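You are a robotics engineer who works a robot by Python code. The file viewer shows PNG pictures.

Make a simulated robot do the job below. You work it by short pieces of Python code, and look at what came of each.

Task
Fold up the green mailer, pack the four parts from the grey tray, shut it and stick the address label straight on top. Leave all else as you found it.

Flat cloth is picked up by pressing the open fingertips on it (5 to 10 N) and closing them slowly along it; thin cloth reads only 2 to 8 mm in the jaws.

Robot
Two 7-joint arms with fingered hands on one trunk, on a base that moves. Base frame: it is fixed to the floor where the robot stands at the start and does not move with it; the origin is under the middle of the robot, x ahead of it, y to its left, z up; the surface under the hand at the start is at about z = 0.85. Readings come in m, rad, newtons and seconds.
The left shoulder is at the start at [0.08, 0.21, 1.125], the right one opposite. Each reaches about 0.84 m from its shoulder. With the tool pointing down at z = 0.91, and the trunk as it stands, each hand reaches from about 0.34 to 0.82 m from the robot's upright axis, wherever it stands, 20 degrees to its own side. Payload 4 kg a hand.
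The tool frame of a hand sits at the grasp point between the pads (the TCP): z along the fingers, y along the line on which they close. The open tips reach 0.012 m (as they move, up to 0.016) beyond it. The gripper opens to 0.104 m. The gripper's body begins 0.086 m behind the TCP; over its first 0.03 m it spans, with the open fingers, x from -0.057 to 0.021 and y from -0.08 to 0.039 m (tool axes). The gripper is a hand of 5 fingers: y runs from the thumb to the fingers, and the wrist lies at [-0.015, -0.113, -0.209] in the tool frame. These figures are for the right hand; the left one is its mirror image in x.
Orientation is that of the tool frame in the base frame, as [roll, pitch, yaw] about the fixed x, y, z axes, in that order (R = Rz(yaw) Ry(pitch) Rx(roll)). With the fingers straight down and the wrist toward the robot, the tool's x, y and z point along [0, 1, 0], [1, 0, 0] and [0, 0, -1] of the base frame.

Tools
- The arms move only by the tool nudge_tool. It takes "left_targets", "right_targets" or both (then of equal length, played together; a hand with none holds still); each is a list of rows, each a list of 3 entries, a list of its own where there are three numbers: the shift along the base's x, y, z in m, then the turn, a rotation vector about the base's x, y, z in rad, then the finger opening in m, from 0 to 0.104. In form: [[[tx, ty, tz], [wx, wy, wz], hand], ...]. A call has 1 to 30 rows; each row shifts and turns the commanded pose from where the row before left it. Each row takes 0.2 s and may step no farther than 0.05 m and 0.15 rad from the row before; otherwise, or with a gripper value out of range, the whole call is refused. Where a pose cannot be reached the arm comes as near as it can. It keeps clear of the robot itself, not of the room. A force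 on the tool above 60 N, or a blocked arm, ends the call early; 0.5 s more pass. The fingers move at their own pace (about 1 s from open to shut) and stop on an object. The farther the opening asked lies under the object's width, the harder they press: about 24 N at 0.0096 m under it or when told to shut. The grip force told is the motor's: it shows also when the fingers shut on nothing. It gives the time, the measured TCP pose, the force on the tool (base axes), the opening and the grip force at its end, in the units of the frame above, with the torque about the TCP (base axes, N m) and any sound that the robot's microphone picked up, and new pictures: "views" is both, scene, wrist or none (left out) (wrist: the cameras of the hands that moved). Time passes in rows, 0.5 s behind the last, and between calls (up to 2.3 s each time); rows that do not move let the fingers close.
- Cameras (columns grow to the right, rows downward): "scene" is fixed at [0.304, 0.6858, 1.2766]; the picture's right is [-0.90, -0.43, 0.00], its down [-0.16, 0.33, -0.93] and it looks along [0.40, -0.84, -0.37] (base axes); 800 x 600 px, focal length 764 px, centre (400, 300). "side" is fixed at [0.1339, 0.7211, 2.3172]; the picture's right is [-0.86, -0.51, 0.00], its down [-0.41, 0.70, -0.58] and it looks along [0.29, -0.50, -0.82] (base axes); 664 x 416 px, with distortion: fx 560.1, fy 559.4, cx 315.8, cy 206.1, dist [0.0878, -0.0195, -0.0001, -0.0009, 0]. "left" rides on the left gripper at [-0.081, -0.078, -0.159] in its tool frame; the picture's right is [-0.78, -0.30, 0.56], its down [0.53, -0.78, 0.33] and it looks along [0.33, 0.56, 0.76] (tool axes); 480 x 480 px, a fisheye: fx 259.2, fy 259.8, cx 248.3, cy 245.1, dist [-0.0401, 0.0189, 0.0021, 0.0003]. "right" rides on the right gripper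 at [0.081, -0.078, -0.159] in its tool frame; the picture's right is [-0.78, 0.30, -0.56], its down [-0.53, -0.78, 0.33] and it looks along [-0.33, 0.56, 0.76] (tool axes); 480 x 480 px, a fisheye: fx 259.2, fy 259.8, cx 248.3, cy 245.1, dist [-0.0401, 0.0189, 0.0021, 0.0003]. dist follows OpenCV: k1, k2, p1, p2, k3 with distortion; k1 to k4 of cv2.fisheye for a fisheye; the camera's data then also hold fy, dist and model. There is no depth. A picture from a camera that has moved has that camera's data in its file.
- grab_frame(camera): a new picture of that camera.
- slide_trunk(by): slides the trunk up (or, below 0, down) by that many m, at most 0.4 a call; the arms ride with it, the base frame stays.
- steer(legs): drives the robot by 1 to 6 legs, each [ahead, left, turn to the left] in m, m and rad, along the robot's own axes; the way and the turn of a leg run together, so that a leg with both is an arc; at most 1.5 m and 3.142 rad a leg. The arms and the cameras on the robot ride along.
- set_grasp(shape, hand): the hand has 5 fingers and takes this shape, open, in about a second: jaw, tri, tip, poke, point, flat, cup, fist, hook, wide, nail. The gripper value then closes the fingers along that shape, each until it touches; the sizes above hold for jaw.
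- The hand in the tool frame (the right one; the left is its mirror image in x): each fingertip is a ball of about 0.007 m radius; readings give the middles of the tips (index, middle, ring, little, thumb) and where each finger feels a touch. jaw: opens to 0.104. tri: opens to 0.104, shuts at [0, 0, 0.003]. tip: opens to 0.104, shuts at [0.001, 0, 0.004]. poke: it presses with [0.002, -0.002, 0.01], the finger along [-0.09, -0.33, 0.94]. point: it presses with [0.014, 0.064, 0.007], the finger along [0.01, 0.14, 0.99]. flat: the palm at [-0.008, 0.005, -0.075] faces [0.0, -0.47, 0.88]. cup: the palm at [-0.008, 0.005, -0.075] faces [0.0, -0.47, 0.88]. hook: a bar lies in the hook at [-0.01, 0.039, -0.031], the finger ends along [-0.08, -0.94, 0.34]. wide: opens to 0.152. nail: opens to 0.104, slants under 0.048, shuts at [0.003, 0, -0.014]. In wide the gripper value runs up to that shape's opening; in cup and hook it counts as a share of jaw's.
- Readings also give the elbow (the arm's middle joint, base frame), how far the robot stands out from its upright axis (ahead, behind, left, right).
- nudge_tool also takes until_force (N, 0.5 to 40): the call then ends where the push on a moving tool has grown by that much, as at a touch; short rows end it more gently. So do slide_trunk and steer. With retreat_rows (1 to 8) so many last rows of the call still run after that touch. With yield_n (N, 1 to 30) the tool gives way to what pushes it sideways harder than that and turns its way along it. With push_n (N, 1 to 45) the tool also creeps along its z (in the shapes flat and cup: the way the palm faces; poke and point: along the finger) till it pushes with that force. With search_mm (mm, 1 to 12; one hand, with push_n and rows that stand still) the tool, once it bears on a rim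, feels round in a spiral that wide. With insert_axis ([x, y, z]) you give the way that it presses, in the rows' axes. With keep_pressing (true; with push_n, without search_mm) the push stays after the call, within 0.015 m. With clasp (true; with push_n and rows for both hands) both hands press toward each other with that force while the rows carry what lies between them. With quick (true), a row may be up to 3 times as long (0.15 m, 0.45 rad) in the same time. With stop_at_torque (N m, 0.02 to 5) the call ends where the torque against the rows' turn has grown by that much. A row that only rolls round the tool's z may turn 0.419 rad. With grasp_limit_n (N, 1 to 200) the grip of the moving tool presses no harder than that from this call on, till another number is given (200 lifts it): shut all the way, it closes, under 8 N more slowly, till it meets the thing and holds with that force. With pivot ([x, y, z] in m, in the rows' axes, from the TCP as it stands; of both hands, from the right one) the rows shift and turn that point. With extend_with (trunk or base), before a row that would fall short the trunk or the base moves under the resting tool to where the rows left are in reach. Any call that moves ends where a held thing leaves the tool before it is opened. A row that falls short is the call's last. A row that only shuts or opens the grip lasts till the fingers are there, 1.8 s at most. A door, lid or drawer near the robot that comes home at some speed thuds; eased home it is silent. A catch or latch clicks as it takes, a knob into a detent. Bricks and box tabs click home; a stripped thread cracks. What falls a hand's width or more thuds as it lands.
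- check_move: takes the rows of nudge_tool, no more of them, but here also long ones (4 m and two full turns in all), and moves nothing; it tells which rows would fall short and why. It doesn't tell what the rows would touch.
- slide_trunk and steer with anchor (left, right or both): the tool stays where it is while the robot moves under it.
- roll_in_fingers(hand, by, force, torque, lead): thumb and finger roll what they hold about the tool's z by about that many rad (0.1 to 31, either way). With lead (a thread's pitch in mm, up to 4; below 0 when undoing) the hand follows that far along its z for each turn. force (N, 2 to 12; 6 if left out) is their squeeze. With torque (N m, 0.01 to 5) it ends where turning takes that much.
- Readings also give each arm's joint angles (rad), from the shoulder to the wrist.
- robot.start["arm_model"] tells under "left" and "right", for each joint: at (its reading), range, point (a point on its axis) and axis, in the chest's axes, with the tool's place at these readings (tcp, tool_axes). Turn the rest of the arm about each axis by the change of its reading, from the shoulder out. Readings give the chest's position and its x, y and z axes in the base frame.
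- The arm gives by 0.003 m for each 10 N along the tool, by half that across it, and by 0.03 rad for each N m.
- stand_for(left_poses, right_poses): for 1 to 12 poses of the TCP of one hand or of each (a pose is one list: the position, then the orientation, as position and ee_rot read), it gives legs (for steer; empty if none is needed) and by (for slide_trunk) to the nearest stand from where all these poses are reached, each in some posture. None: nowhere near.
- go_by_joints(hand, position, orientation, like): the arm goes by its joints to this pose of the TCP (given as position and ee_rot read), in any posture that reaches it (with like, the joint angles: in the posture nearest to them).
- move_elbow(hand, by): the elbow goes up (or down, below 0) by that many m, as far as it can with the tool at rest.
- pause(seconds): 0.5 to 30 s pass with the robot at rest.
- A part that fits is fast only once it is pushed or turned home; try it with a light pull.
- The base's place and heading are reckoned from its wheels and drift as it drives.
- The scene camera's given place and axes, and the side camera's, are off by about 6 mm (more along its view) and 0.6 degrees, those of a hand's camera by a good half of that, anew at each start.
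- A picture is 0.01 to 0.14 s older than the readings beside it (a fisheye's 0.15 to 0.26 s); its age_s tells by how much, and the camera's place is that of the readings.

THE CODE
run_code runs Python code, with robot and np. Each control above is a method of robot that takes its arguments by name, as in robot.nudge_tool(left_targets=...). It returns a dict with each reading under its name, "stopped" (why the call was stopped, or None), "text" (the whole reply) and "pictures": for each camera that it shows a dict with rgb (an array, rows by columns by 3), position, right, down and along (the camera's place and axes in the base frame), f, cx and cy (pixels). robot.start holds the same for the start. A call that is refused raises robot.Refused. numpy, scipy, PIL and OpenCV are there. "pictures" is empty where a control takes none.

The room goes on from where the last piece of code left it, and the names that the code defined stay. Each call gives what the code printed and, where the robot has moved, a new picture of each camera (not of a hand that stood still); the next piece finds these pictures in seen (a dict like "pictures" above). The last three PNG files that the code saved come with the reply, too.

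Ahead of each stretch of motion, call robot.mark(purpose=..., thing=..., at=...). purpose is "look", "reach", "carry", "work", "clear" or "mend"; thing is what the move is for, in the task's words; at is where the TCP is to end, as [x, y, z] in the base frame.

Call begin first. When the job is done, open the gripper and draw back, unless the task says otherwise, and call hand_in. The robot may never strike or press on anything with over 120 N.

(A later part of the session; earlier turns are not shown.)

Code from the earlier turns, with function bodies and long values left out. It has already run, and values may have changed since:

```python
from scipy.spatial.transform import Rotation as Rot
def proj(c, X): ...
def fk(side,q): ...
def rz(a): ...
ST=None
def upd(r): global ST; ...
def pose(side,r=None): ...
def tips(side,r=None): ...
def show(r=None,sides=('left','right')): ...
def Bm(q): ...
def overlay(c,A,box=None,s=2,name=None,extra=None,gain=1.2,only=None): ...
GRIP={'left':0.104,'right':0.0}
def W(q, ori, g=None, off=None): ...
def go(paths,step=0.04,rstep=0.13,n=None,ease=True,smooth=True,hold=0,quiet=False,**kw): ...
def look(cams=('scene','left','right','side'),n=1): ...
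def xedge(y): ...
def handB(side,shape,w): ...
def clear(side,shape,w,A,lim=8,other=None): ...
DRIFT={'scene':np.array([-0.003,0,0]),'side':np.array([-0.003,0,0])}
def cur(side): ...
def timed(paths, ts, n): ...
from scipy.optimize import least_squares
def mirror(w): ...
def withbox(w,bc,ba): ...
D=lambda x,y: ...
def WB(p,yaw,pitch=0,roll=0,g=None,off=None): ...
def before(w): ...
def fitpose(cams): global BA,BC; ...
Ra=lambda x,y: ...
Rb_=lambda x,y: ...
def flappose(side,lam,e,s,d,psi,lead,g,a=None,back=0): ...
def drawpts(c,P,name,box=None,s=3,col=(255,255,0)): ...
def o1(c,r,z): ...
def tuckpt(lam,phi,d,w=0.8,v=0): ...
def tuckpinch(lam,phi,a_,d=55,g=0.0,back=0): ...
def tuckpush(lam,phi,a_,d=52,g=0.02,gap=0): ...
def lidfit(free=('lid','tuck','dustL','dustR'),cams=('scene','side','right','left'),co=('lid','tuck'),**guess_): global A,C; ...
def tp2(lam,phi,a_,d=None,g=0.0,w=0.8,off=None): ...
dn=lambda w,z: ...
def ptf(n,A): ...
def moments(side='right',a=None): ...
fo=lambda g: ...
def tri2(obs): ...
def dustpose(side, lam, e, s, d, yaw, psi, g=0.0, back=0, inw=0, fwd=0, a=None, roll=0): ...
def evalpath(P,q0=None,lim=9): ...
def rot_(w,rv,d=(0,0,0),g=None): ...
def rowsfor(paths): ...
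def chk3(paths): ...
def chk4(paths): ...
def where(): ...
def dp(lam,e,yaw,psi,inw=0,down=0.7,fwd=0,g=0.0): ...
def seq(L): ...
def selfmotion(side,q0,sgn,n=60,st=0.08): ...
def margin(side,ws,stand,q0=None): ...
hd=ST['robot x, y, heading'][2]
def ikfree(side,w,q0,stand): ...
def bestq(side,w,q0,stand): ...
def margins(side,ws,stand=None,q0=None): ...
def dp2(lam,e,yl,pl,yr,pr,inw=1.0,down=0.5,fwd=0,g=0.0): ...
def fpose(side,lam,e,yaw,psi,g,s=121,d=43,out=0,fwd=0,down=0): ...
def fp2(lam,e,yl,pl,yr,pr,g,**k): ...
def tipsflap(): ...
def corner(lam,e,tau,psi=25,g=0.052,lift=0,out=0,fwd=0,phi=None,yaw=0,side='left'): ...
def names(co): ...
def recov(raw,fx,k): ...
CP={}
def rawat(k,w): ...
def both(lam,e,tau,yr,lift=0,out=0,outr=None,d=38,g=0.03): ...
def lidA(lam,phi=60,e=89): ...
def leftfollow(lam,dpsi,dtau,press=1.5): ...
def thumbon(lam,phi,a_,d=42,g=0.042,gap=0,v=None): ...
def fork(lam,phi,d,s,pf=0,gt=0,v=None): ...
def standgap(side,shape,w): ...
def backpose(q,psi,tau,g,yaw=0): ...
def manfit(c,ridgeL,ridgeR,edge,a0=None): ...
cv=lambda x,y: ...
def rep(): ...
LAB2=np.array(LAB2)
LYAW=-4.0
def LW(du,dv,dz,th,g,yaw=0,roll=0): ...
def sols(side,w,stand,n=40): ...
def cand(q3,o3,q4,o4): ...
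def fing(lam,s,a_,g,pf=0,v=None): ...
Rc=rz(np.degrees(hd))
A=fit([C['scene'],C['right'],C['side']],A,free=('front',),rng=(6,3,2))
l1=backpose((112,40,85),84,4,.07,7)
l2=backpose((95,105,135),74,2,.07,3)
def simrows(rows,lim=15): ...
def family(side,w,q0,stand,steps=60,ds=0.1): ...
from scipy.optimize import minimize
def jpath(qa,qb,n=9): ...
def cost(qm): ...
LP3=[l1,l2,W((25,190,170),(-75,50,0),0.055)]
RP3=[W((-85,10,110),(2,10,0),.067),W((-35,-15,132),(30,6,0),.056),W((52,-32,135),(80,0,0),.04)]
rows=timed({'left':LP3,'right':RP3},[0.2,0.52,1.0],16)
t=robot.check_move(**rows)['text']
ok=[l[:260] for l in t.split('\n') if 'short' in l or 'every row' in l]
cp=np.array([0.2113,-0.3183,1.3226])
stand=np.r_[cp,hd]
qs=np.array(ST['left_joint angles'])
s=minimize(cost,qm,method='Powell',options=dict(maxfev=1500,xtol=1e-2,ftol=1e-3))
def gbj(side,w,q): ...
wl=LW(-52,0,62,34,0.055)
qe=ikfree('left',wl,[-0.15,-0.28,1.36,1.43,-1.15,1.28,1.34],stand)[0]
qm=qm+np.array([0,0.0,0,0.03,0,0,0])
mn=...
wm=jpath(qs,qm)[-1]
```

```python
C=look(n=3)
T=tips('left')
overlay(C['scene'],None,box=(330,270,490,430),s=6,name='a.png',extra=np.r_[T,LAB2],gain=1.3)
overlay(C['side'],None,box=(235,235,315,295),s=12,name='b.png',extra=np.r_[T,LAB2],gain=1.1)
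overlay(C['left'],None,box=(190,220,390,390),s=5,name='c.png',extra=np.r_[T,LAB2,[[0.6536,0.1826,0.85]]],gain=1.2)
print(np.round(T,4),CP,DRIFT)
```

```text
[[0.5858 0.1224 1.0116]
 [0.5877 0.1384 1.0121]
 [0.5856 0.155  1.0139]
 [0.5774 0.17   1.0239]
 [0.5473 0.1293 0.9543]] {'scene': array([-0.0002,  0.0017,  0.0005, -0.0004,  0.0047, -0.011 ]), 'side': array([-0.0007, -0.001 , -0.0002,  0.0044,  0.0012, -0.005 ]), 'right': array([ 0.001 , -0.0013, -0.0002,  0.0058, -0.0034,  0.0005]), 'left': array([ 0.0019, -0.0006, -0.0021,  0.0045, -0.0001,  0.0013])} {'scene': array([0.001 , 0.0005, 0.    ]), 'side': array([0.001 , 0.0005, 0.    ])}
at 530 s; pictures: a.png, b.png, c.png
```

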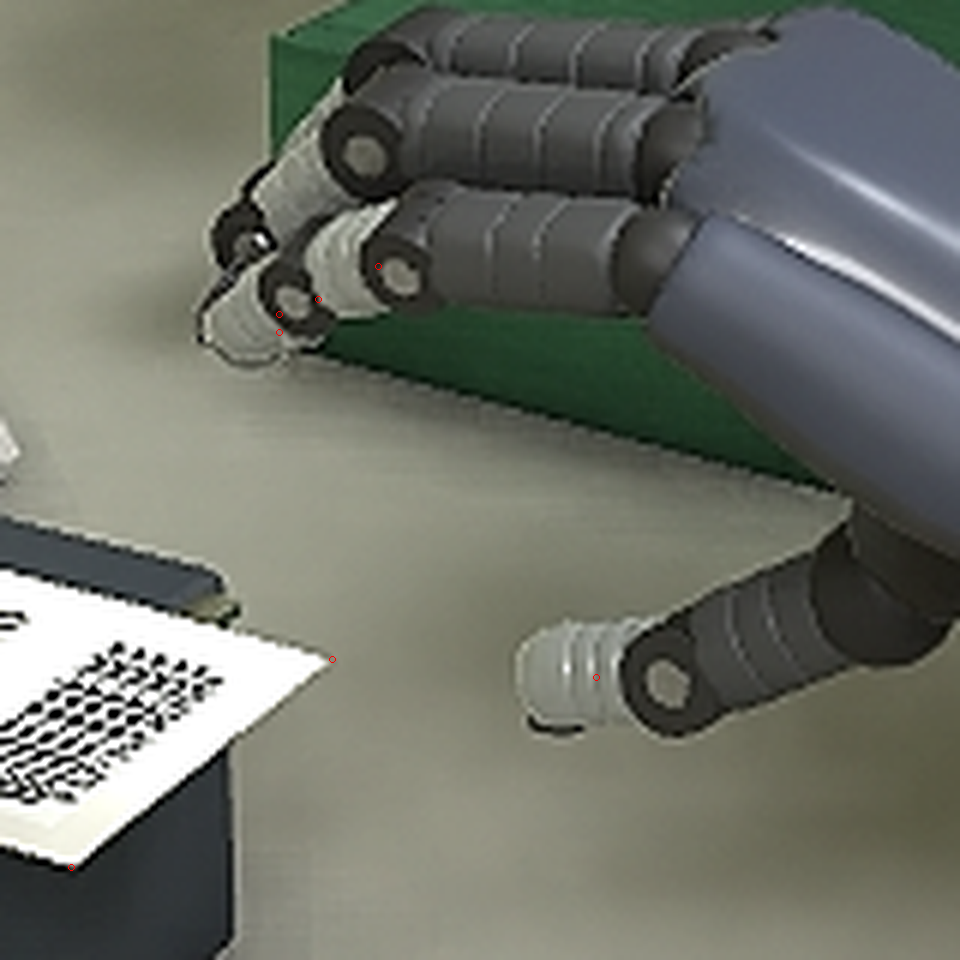

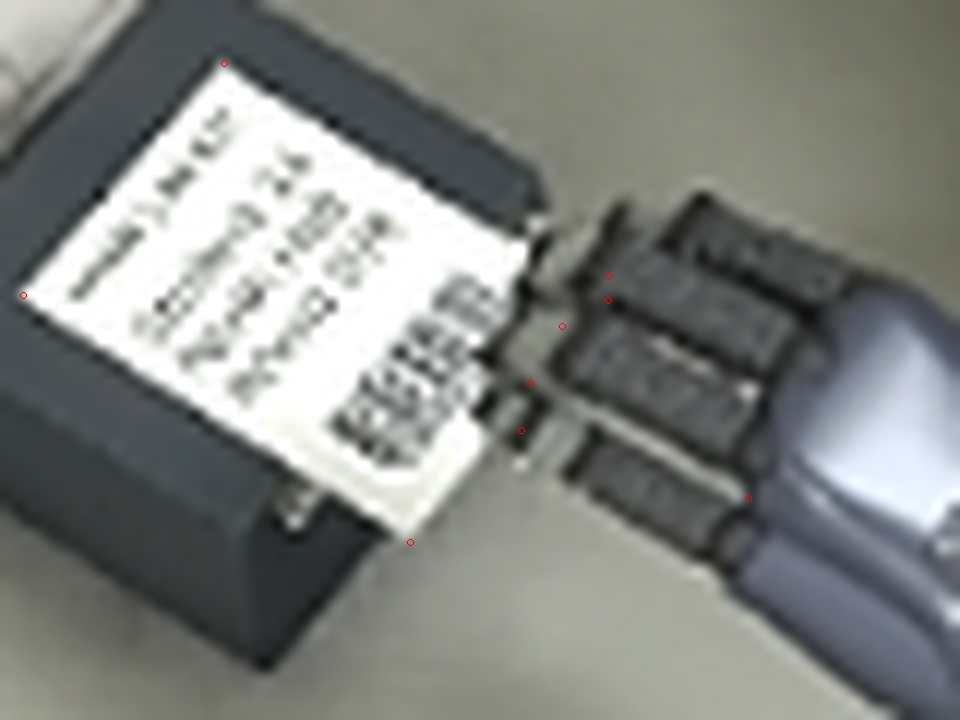

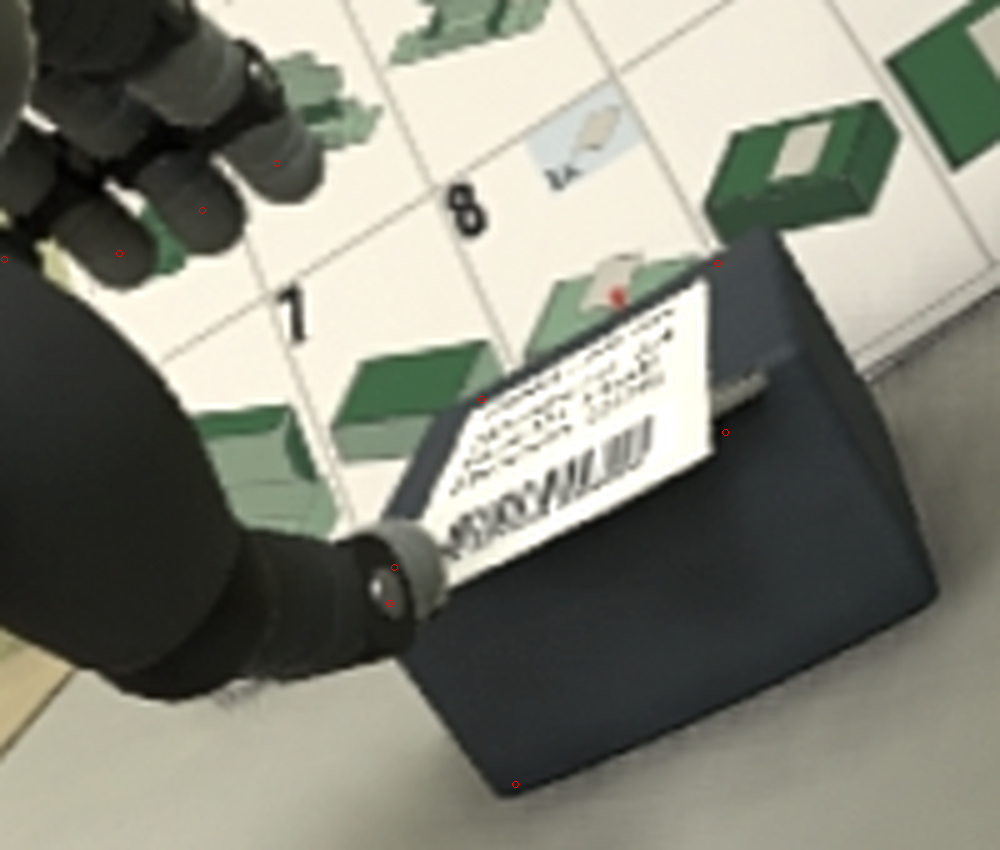

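```python
def px(p,s,o): return np.array(p)/s+np.array(o)-0.5
obsL=[(LAB2[2],px((713,455),5,(190,220))),(LAB2[1],px((706,280),5,(190,220))),(LAB2[0],px((474,410),5,(190,220)))]
obsS=[(T[4],px((566,678),6,(330,270))),(T[2],px((246,323),6,(330,270)))]
def f(d):
    r=[(proj(C['left'],X+d)-p) for X,p in obsL]+[(proj(C['scene'],X-d)-p) for X,p in obsS]
    return np.concatenate(r)
s=least_squares(f,np.zeros(3)); print(np.round(s.x*1e3,1),np.round(s.fun,1)); dL=s.x
# right camera sees both too
overlay(C['right'],None,box=(150,0,290,130),s=7,name='a.png',extra=np.r_[T,LAB2+dL],gain=1.2)
print(np.round(LAB2+dL,4))
```

```text
[-6.6  2.9  0.8] [-0.  -1.   0.6 -1.5 -1.1 -0.1 -0.4 -2.   0.3 -0.1]
[[0.726  0.1594 0.9259]
 [0.7214 0.0817 0.925 ]
 [0.6062 0.0903 0.9243]
 [0.6115 0.1678 0.9248]]
at 530 s; pictures: a.png
```

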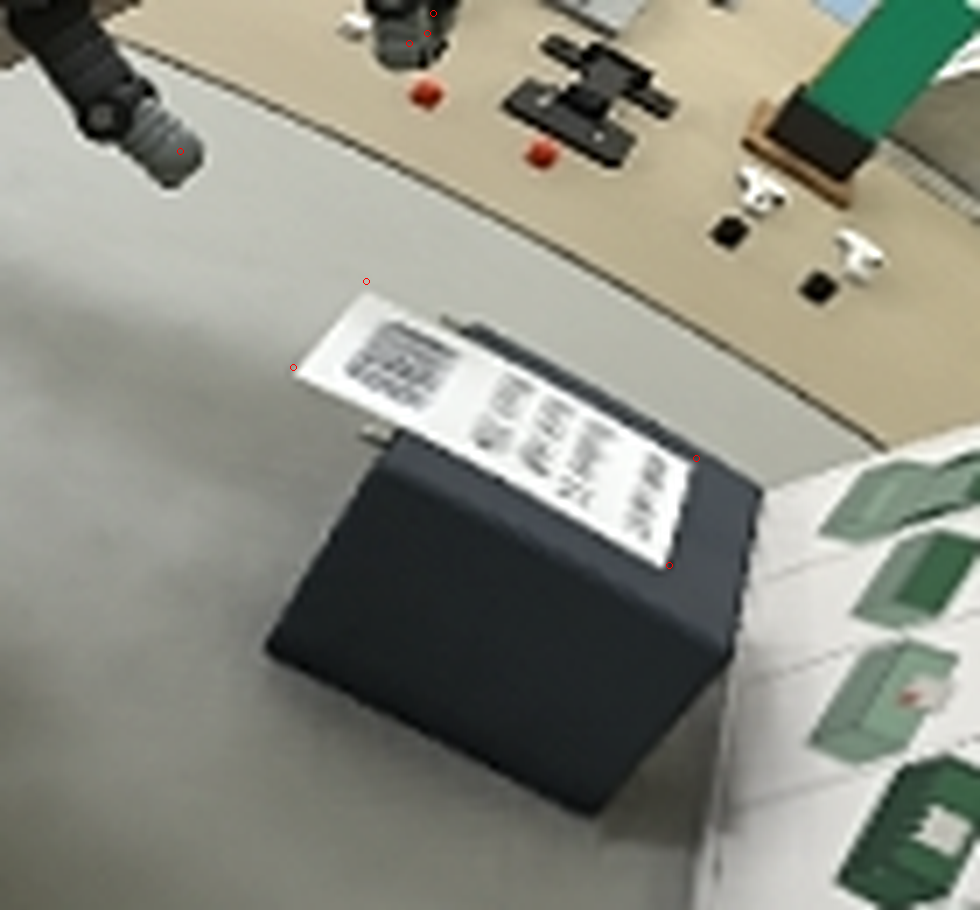

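```python
LN=np.array([0.6089,0.129,0.9238])
p,Rm=pose('left'); q=np.array(ST['left_joint angles']); _,_,P_,A_=fk('left',q); PW=cp+P_@Rc.T; AW=A_@Rc.T
wr=p+Rm@np.array([0.015,-0.113,-0.209]); print(np.round(wr,3),np.round(PW[4:],3),np.round(AW[4:],2))
ax=AW[5]*np.sign(AW[5][2]); e1=np.cross(ax,[1,0,0]); e1/=np.linalg.norm(e1); e2=np.cross(ax,e1)
ring=[wr+ax*h+0.036*(np.cos(t)*e1+np.sin(t)*e2) for h in (-0.04,0.04) for t in np.linspace(0,2*np.pi,16)]
overlay(C['scene'],None,box=(500,250,800,480),s=3.5,name='a.png',extra=ring+[wr]+[[xedge(y),y,0.85] for y in np.arange(-0.2,0.3,0.05)],gain=1.2)
for th in (25,27):
    w=LW(12,0,2,th,0.02); qq,_=ikfree('left',w,q,stand); _,_,P2,A2=fk('left',qq); a2=Rc@A2[5]; w2=w[0]+w[1]@np.array([0.015,-0.113,-0.209])
    print(th,np.round(qq,2),np.round(w2,3),np.round(a2,2),'lowest',round(w2[2]-0.04*abs(a2[2])-0.038*np.sqrt(1-a2[2]**2),3),clear('left','jaw',w,A,40))
```

```text
[0.329 0.159 1.009] [[ 0.241 -0.021  1.045]
 [ 0.325  0.162  1.01 ]
 [ 0.394  0.157  1.013]] [[-0.41 -0.9   0.17]
 [ 0.04 -0.21 -0.98]
 [-1.    0.07 -0.05]]
25 [-0.74 -0.22  1.78  1.05 -0.94  1.3   1.01] [0.385 0.16  0.912] [ 0.14 -0.55 -0.83] lowest 0.857 table:flange 21;
27 [-0.7  -0.21  1.77  1.09 -1.01  1.28  1.05] [0.385 0.16  0.92 ] [ 0.12 -0.51 -0.85] lowest 0.866 table:flange 29;
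at 530 s; pictures: a.png
```

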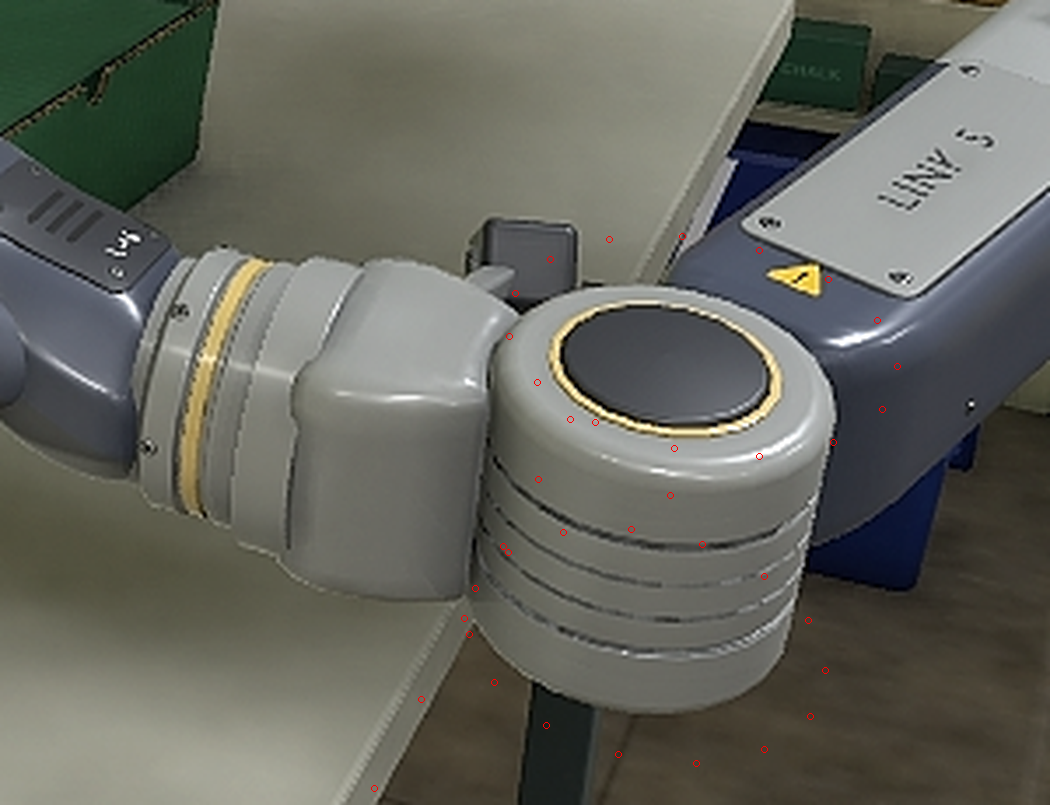

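```python
ws=[LW(-24,0,14,28,0.042),LW(-2,0,3,26,0.03),LW(12,0,2,26,0.022)]
lift=[LW(14,0,25,26,0),LW(20,-5,58,26,0),W((-55,230,165),(2,64,0),0.0),W((-42,30,150),(0,66,0),0.0),W((-32,-18,122),(0,68,0),0.0)]
print(chk4({'left':ws+lift}),margins('left',ws+lift))
robot.mark(purpose='reach',thing='address label',at=[float(x) for x in ws[-1][0]])
r=go({'left':ws},n=8)
C=look(n=2); T=tips('left')
overlay(C['scene'],None,box=(280,330,440,450),s=6,name='a.png',gain=1.2)
overlay(C['left'],None,box=(150,180,350,360),s=5,name='b.png',extra=LAB2+dL,gain=1.2)
overlay(C['right'],None,box=(150,0,290,130),s=7,name='c.png',gain=1.2)
print(np.round((T-LN)@rz(LYAW)*1e3,1))
```

```text
['every row is in reach'] ([0.78, 0.79, 0.81, 0.83, 0.87, 0.7, 0.58, 0.79], [-0.9, -0.4, -0.0, 1.5, 1.0, 1.1, -0.9])
t 532.0 stopped None chest z 1.3219
left jaw tcpB [-99.8 400.2  76.2] F [-0.  -0.6 -0.3] gap 0.0263 grip 4.8 idx [-86.8 395.   92.4] thumb [-105.3  399.5   57.6] q [-0.7  -0.27  1.67  1.07 -0.88  1.26  1.01]
[[ 23.6  -5.7  18.6]
 [ 22.9  12.1  17.9]
 [ 19.4  27.   19. ]
 [  8.6  42.6  27.2]
 [  5.5   0.2 -16.2]]
at 532 s; pictures: scene, left, side, a.png, b.png, c.png
```

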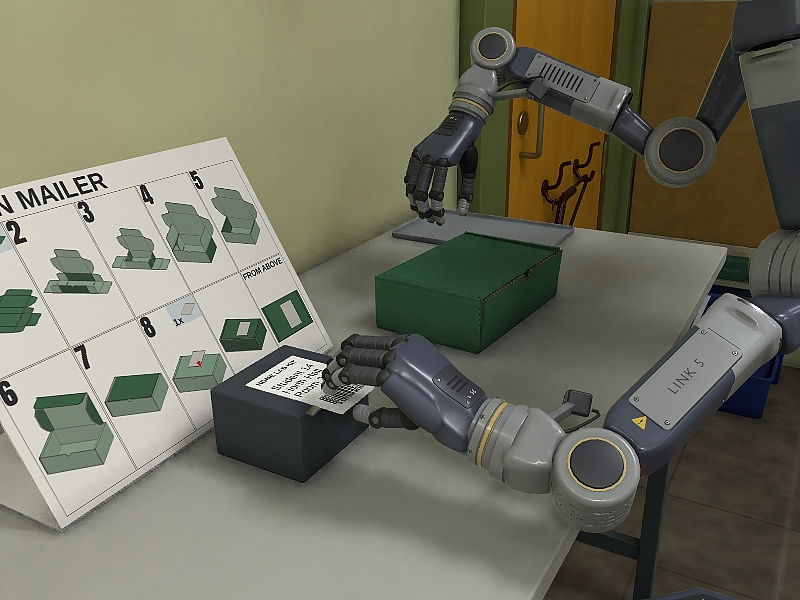

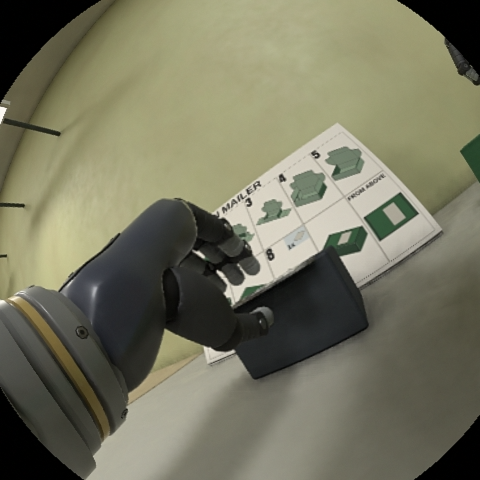

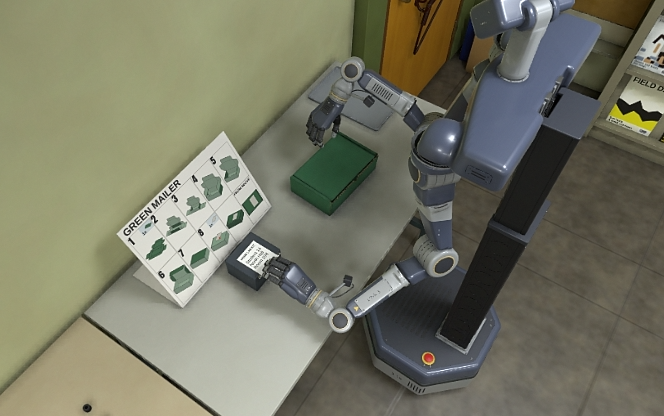

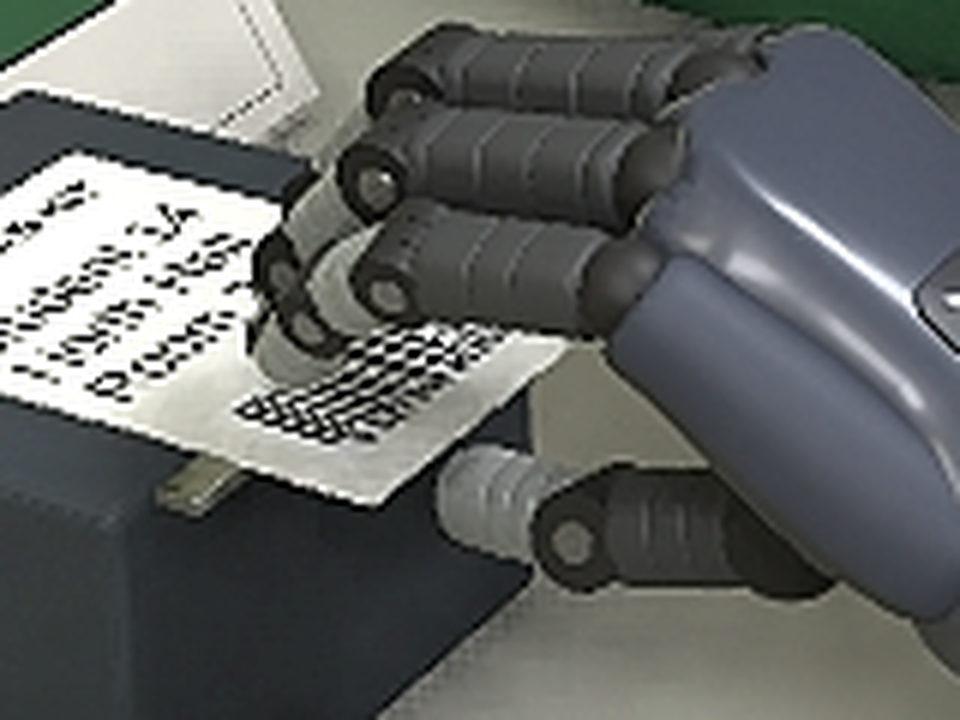

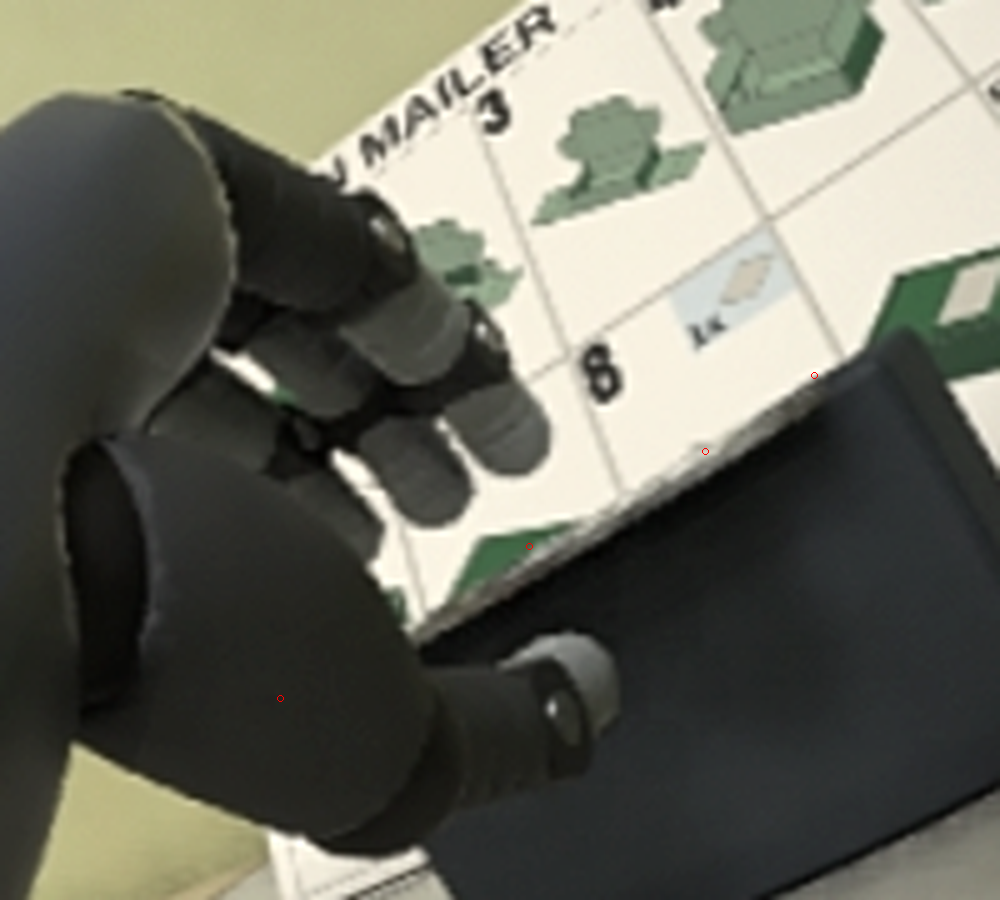

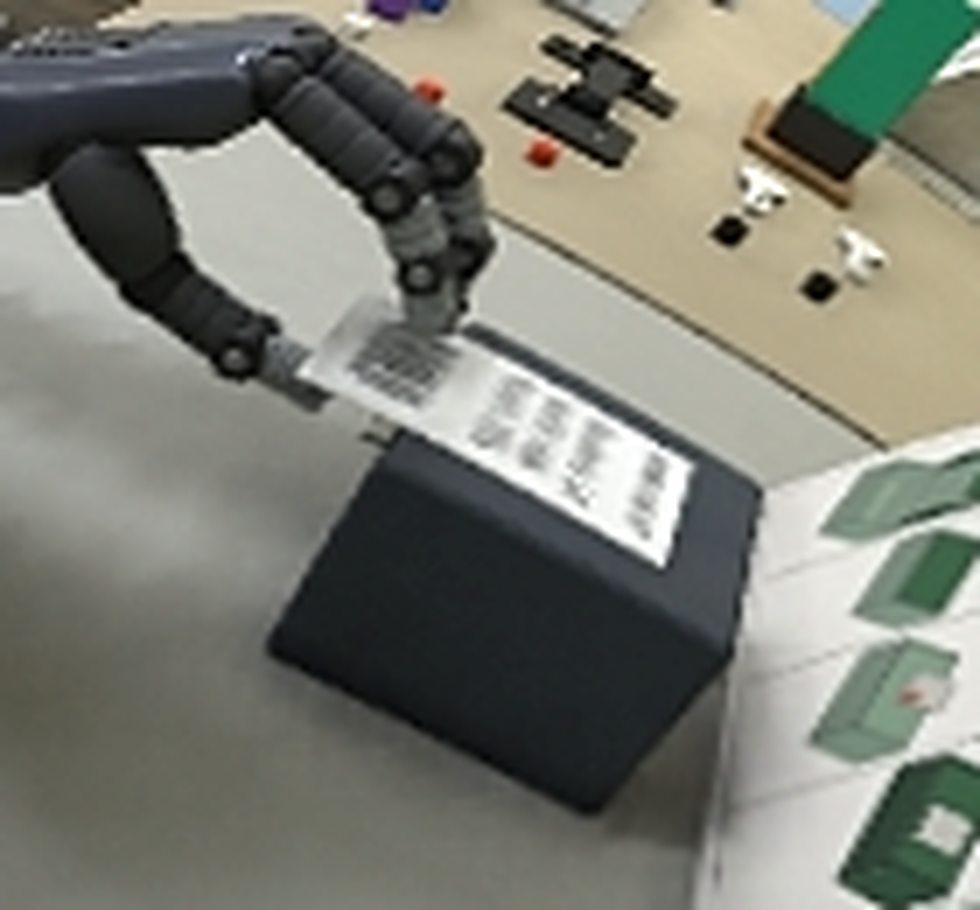

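```python
d=rz(LYAW)@np.array([0.0015,0,-0.0008])
r=upd(robot.nudge_tool(left_targets=[[[float(x) for x in d],[0,0,0],0.012],[[0,0,0],[0,0,0],0.0]],grasp_limit_n=10)); GRIP['left']=0.0; show(r,['left'])
C=look(n=2); T=tips('left')
overlay(C['scene'],None,box=(230,330,440,450),s=5,name='a.png',gain=1.2)
overlay(C['right'],None,box=(150,0,290,130),s=7,name='c.png',gain=1.2)
print(np.round((T-LN)@rz(LYAW)*1e3,1))
```

```text
t 533.7 stopped None chest z 1.322
left jaw tcpB [-98.2 401.2  76.4] F [1.9 1.1 4. ] gap 0.0 grip 9.5 idx [-91.8 396.3  80.8] thumb [-98.8 400.5  68.7] q [-0.71 -0.27  1.68  1.06 -0.87  1.26  1.  ]
  > left_touch: [[-0.0057, 0.0013, 0.0058], [0.0108, 0.0021, 0.0071], [0.0279, 0.0, 0.0024], -, [0.0001, -0.0045, -0.005]]
[[18.7 -4.1  7. ]
 [19.1 12.1  6.7]
 [15.7 29.   7.5]
 [ 3.2 43.3  9.5]
 [12.   0.7 -5.1]]
at 534 s; pictures: scene, left, side, a.png, c.png
```

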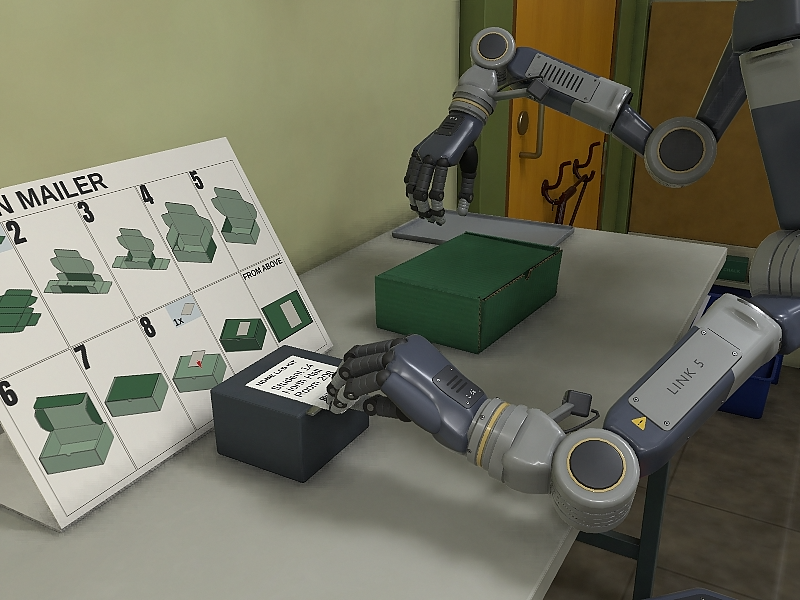

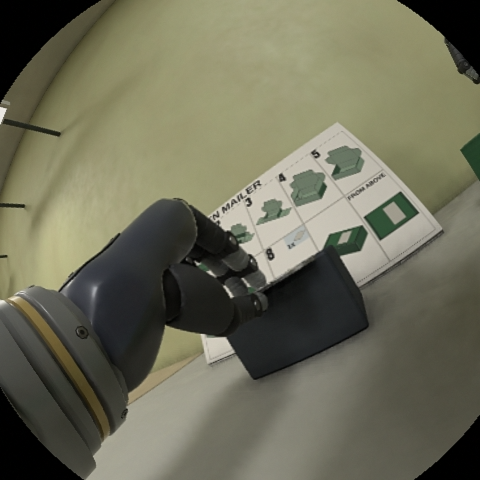

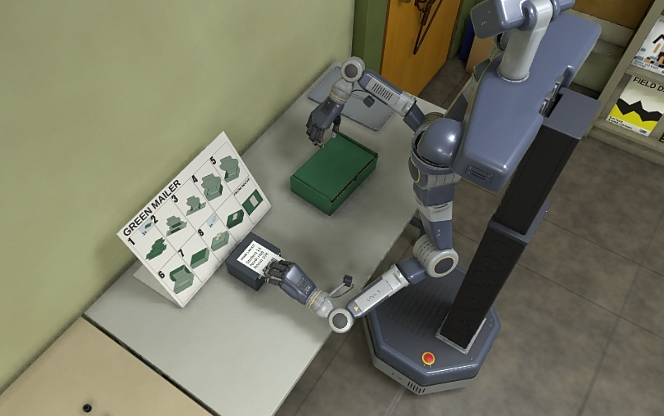

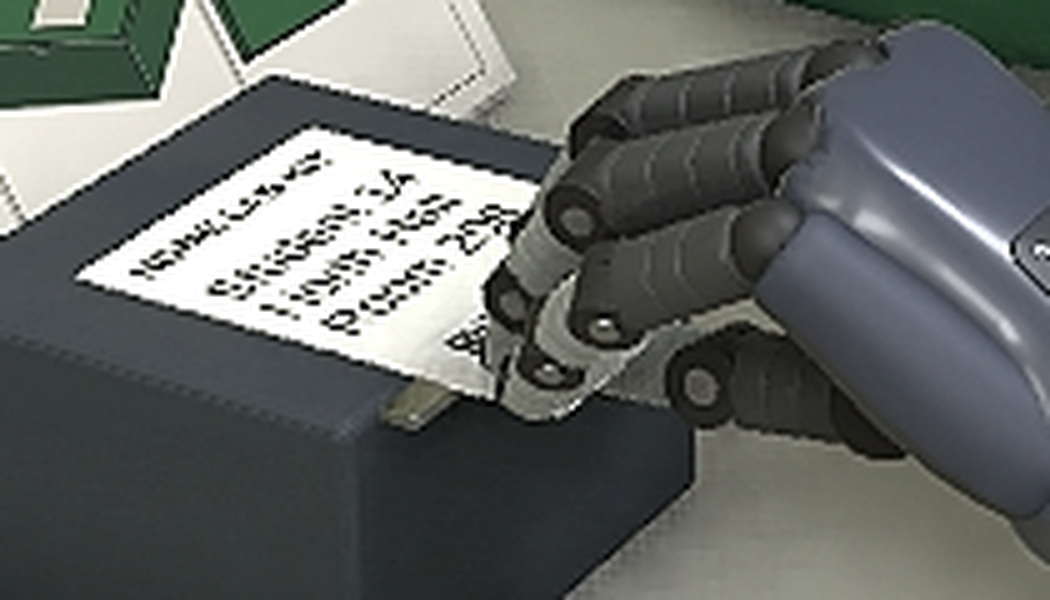

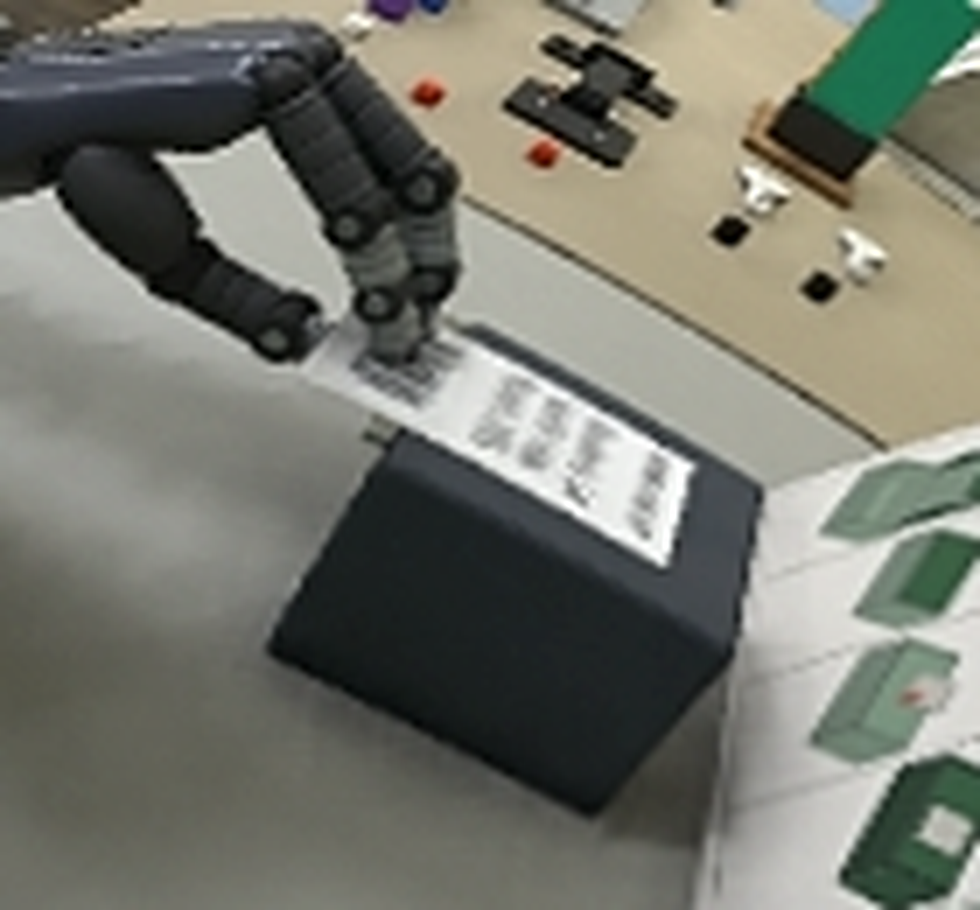

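```python
robot.mark(purpose='carry',thing='address label',at=[float(x) for x in Bm((-40,-18,115))])
d=rz(LYAW)@np.array([0.0,0,0.005])
r=upd(robot.nudge_tool(left_targets=[[[float(x) for x in d],[0,0,0],0.0]]*5,until_force=14)); show(r,['left'])
C=look(n=2); T=tips('left')
overlay(C['scene'],None,box=(230,300,440,450),s=5,name='a.png',gain=1.2)
overlay(C['right'],None,box=(150,0,290,130),s=7,name='c.png',gain=1.2)
print(np.round((T-LN)@rz(LYAW)*1e3,1))
```

```text
t 535.6 stopped None chest z 1.3218
left jaw tcpB [-97.7 401.8 101.6] F [-0.8 -0.5  0.1] gap 0.0 grip 10.2 idx [-91.6 396.1 103.5] thumb [-99.1 402.5  95.5] q [-0.6  -0.24  1.64  1.18 -0.96  1.25  1.1 ]
  > left_touch: [[-0.0058, 0.0001, 0.0034], [0.0108, -0.0006, 0.0028], -, -, [0.0, 0.0001, 0.0028]]
[[18.9 -4.2 29.7]
 [19.4 14.1 30.5]
 [13.2 29.9 30.6]
 [ 4.  43.9 34.7]
 [11.9  2.7 21.7]]
at 536 s; pictures: scene, left, side, a.png, c.png
```

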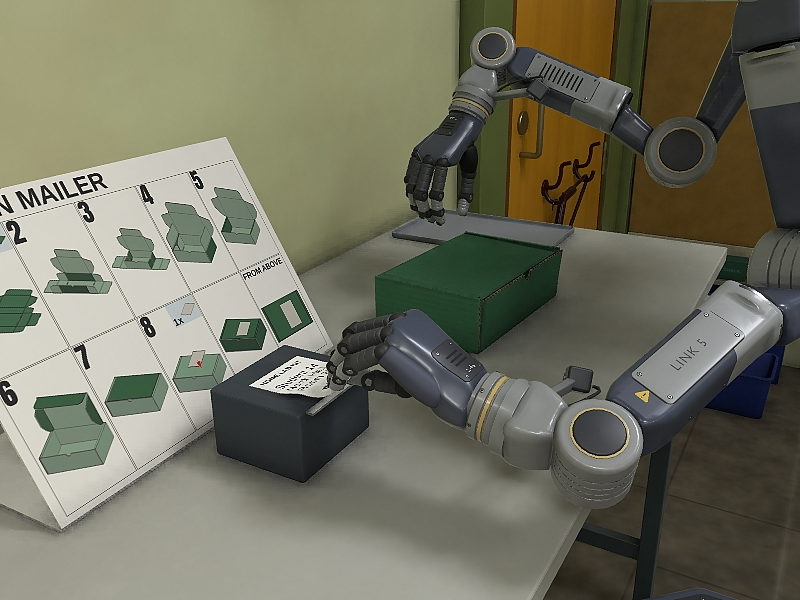

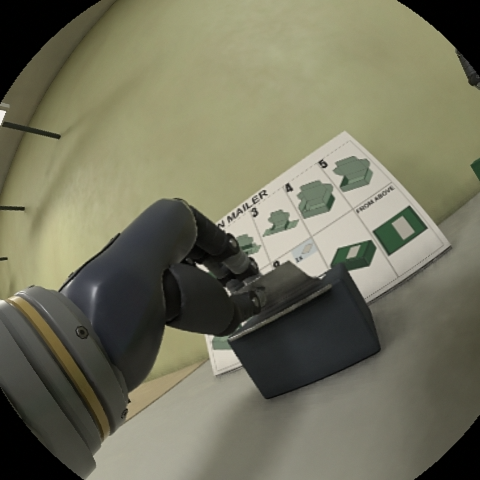

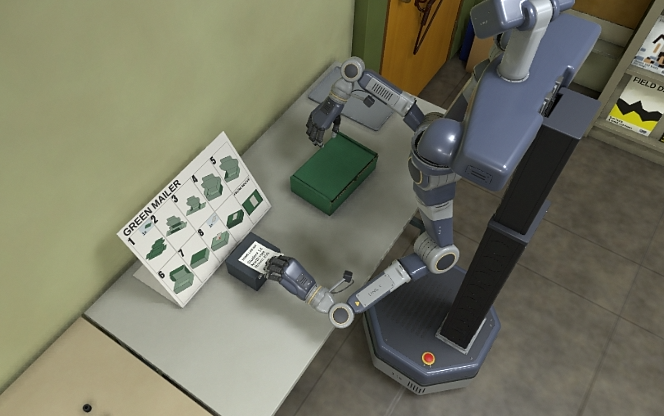

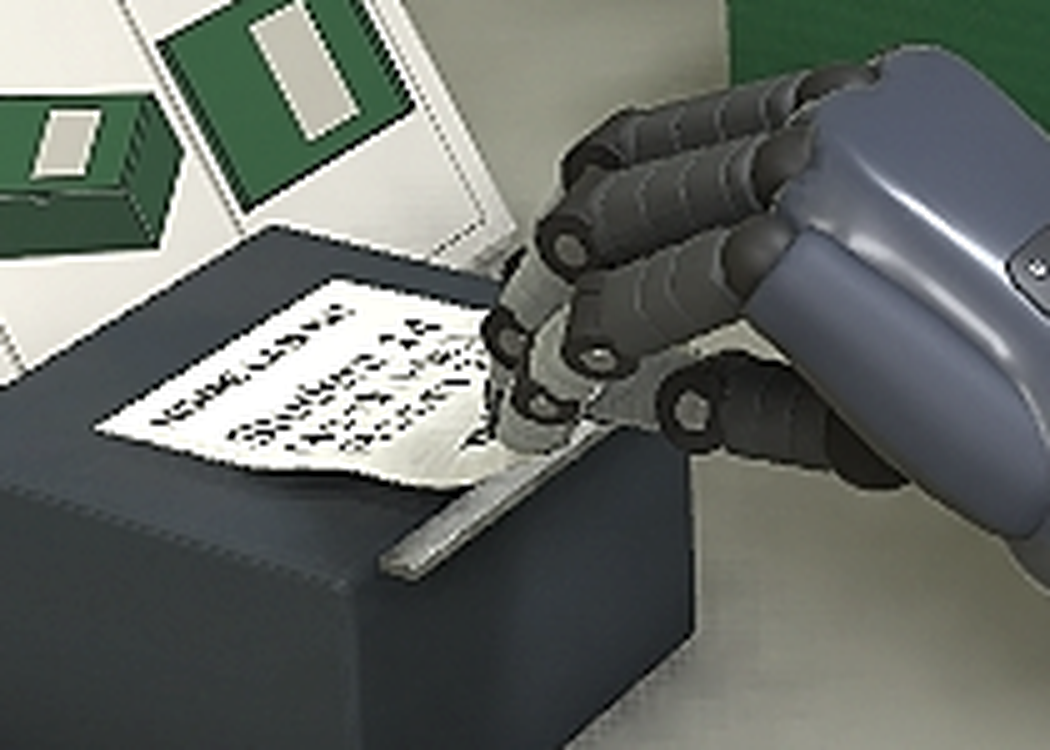

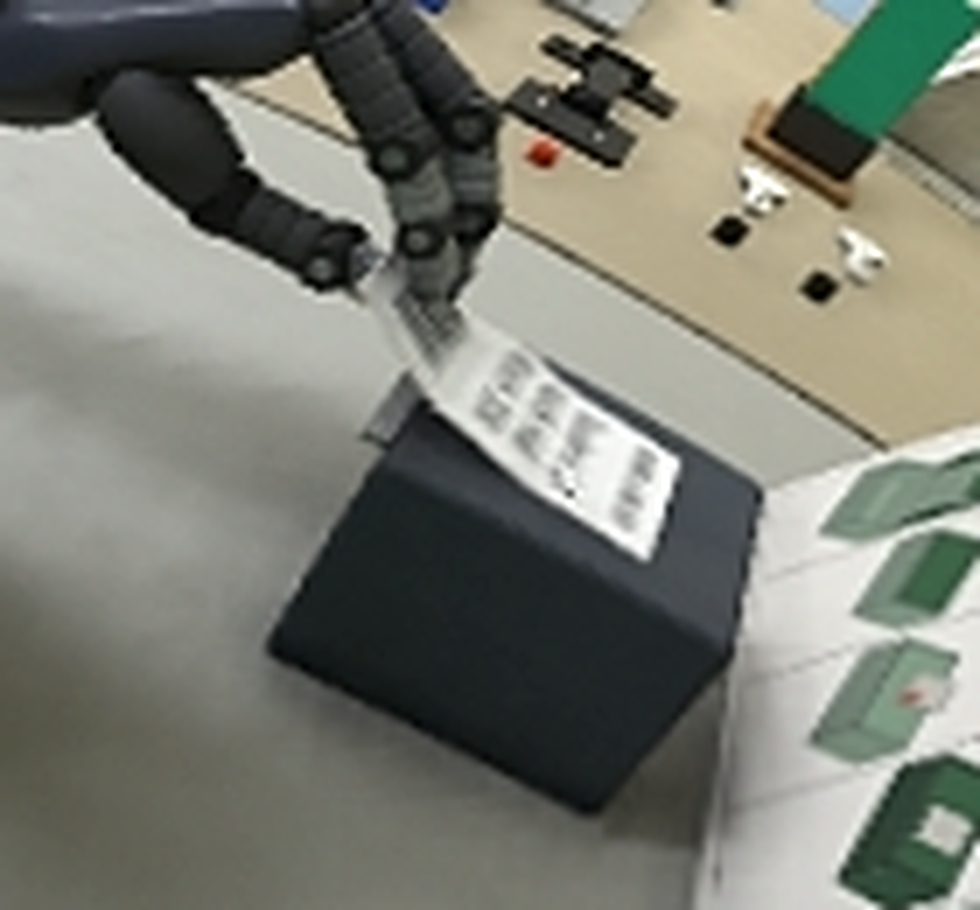

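```python
ws=[LW(15,-2,60,22,0.0),LW(10,-35,100,16,0.0),W((-52,215,190),(3,76,0),0.0)]
nxt=[W((-35,40,175),(0,76,0),0.0),W((-30,-18,150),(0,76,0),0.0),W((-38,-18,104),(0,68,0),0.0)]
print(chk4({'left':ws+nxt}),margins('left',ws+nxt))
r=go({'left':ws},n=12)
C=look(n=2); T=tips('left')
overlay(C['scene'],None,box=(300,180,540,380),s=4.5,name='a.png',gain=1.2)
overlay(C['right'],None,box=(100,0,300,180),s=5,name='b.png',gain=1.2)
overlay(C['left'],None,box=(150,180,390,400),s=4.3,name='c.png',gain=1.2)
```

```text
['every row is in reach'] ([0.83, 0.83, 0.69, 0.66, 0.82, 0.8], [-0.9, -0.3, -0.0, 1.4, 0.9, 1.1, -0.8])
t 538.6 stopped None chest z 1.3216
left jaw tcpB [-52.4 212.8 190.7] F [-0.3  0.1  0.7] gap 0.0 grip 9.9 idx [-46.9 207.  193.8] thumb [-52.5 213.6 184.4] q [ 0.24 -0.5   0.26  1.7  -0.49  0.93  0.64]
  > left_touch: [[-0.0059, 0.0002, 0.0038], [0.0114, -0.0002, 0.0037], -, -, [0.0006, -0.0007, 0.0023]]
at 539 s; pictures: scene, left, side, a.png, b.png, c.png
```

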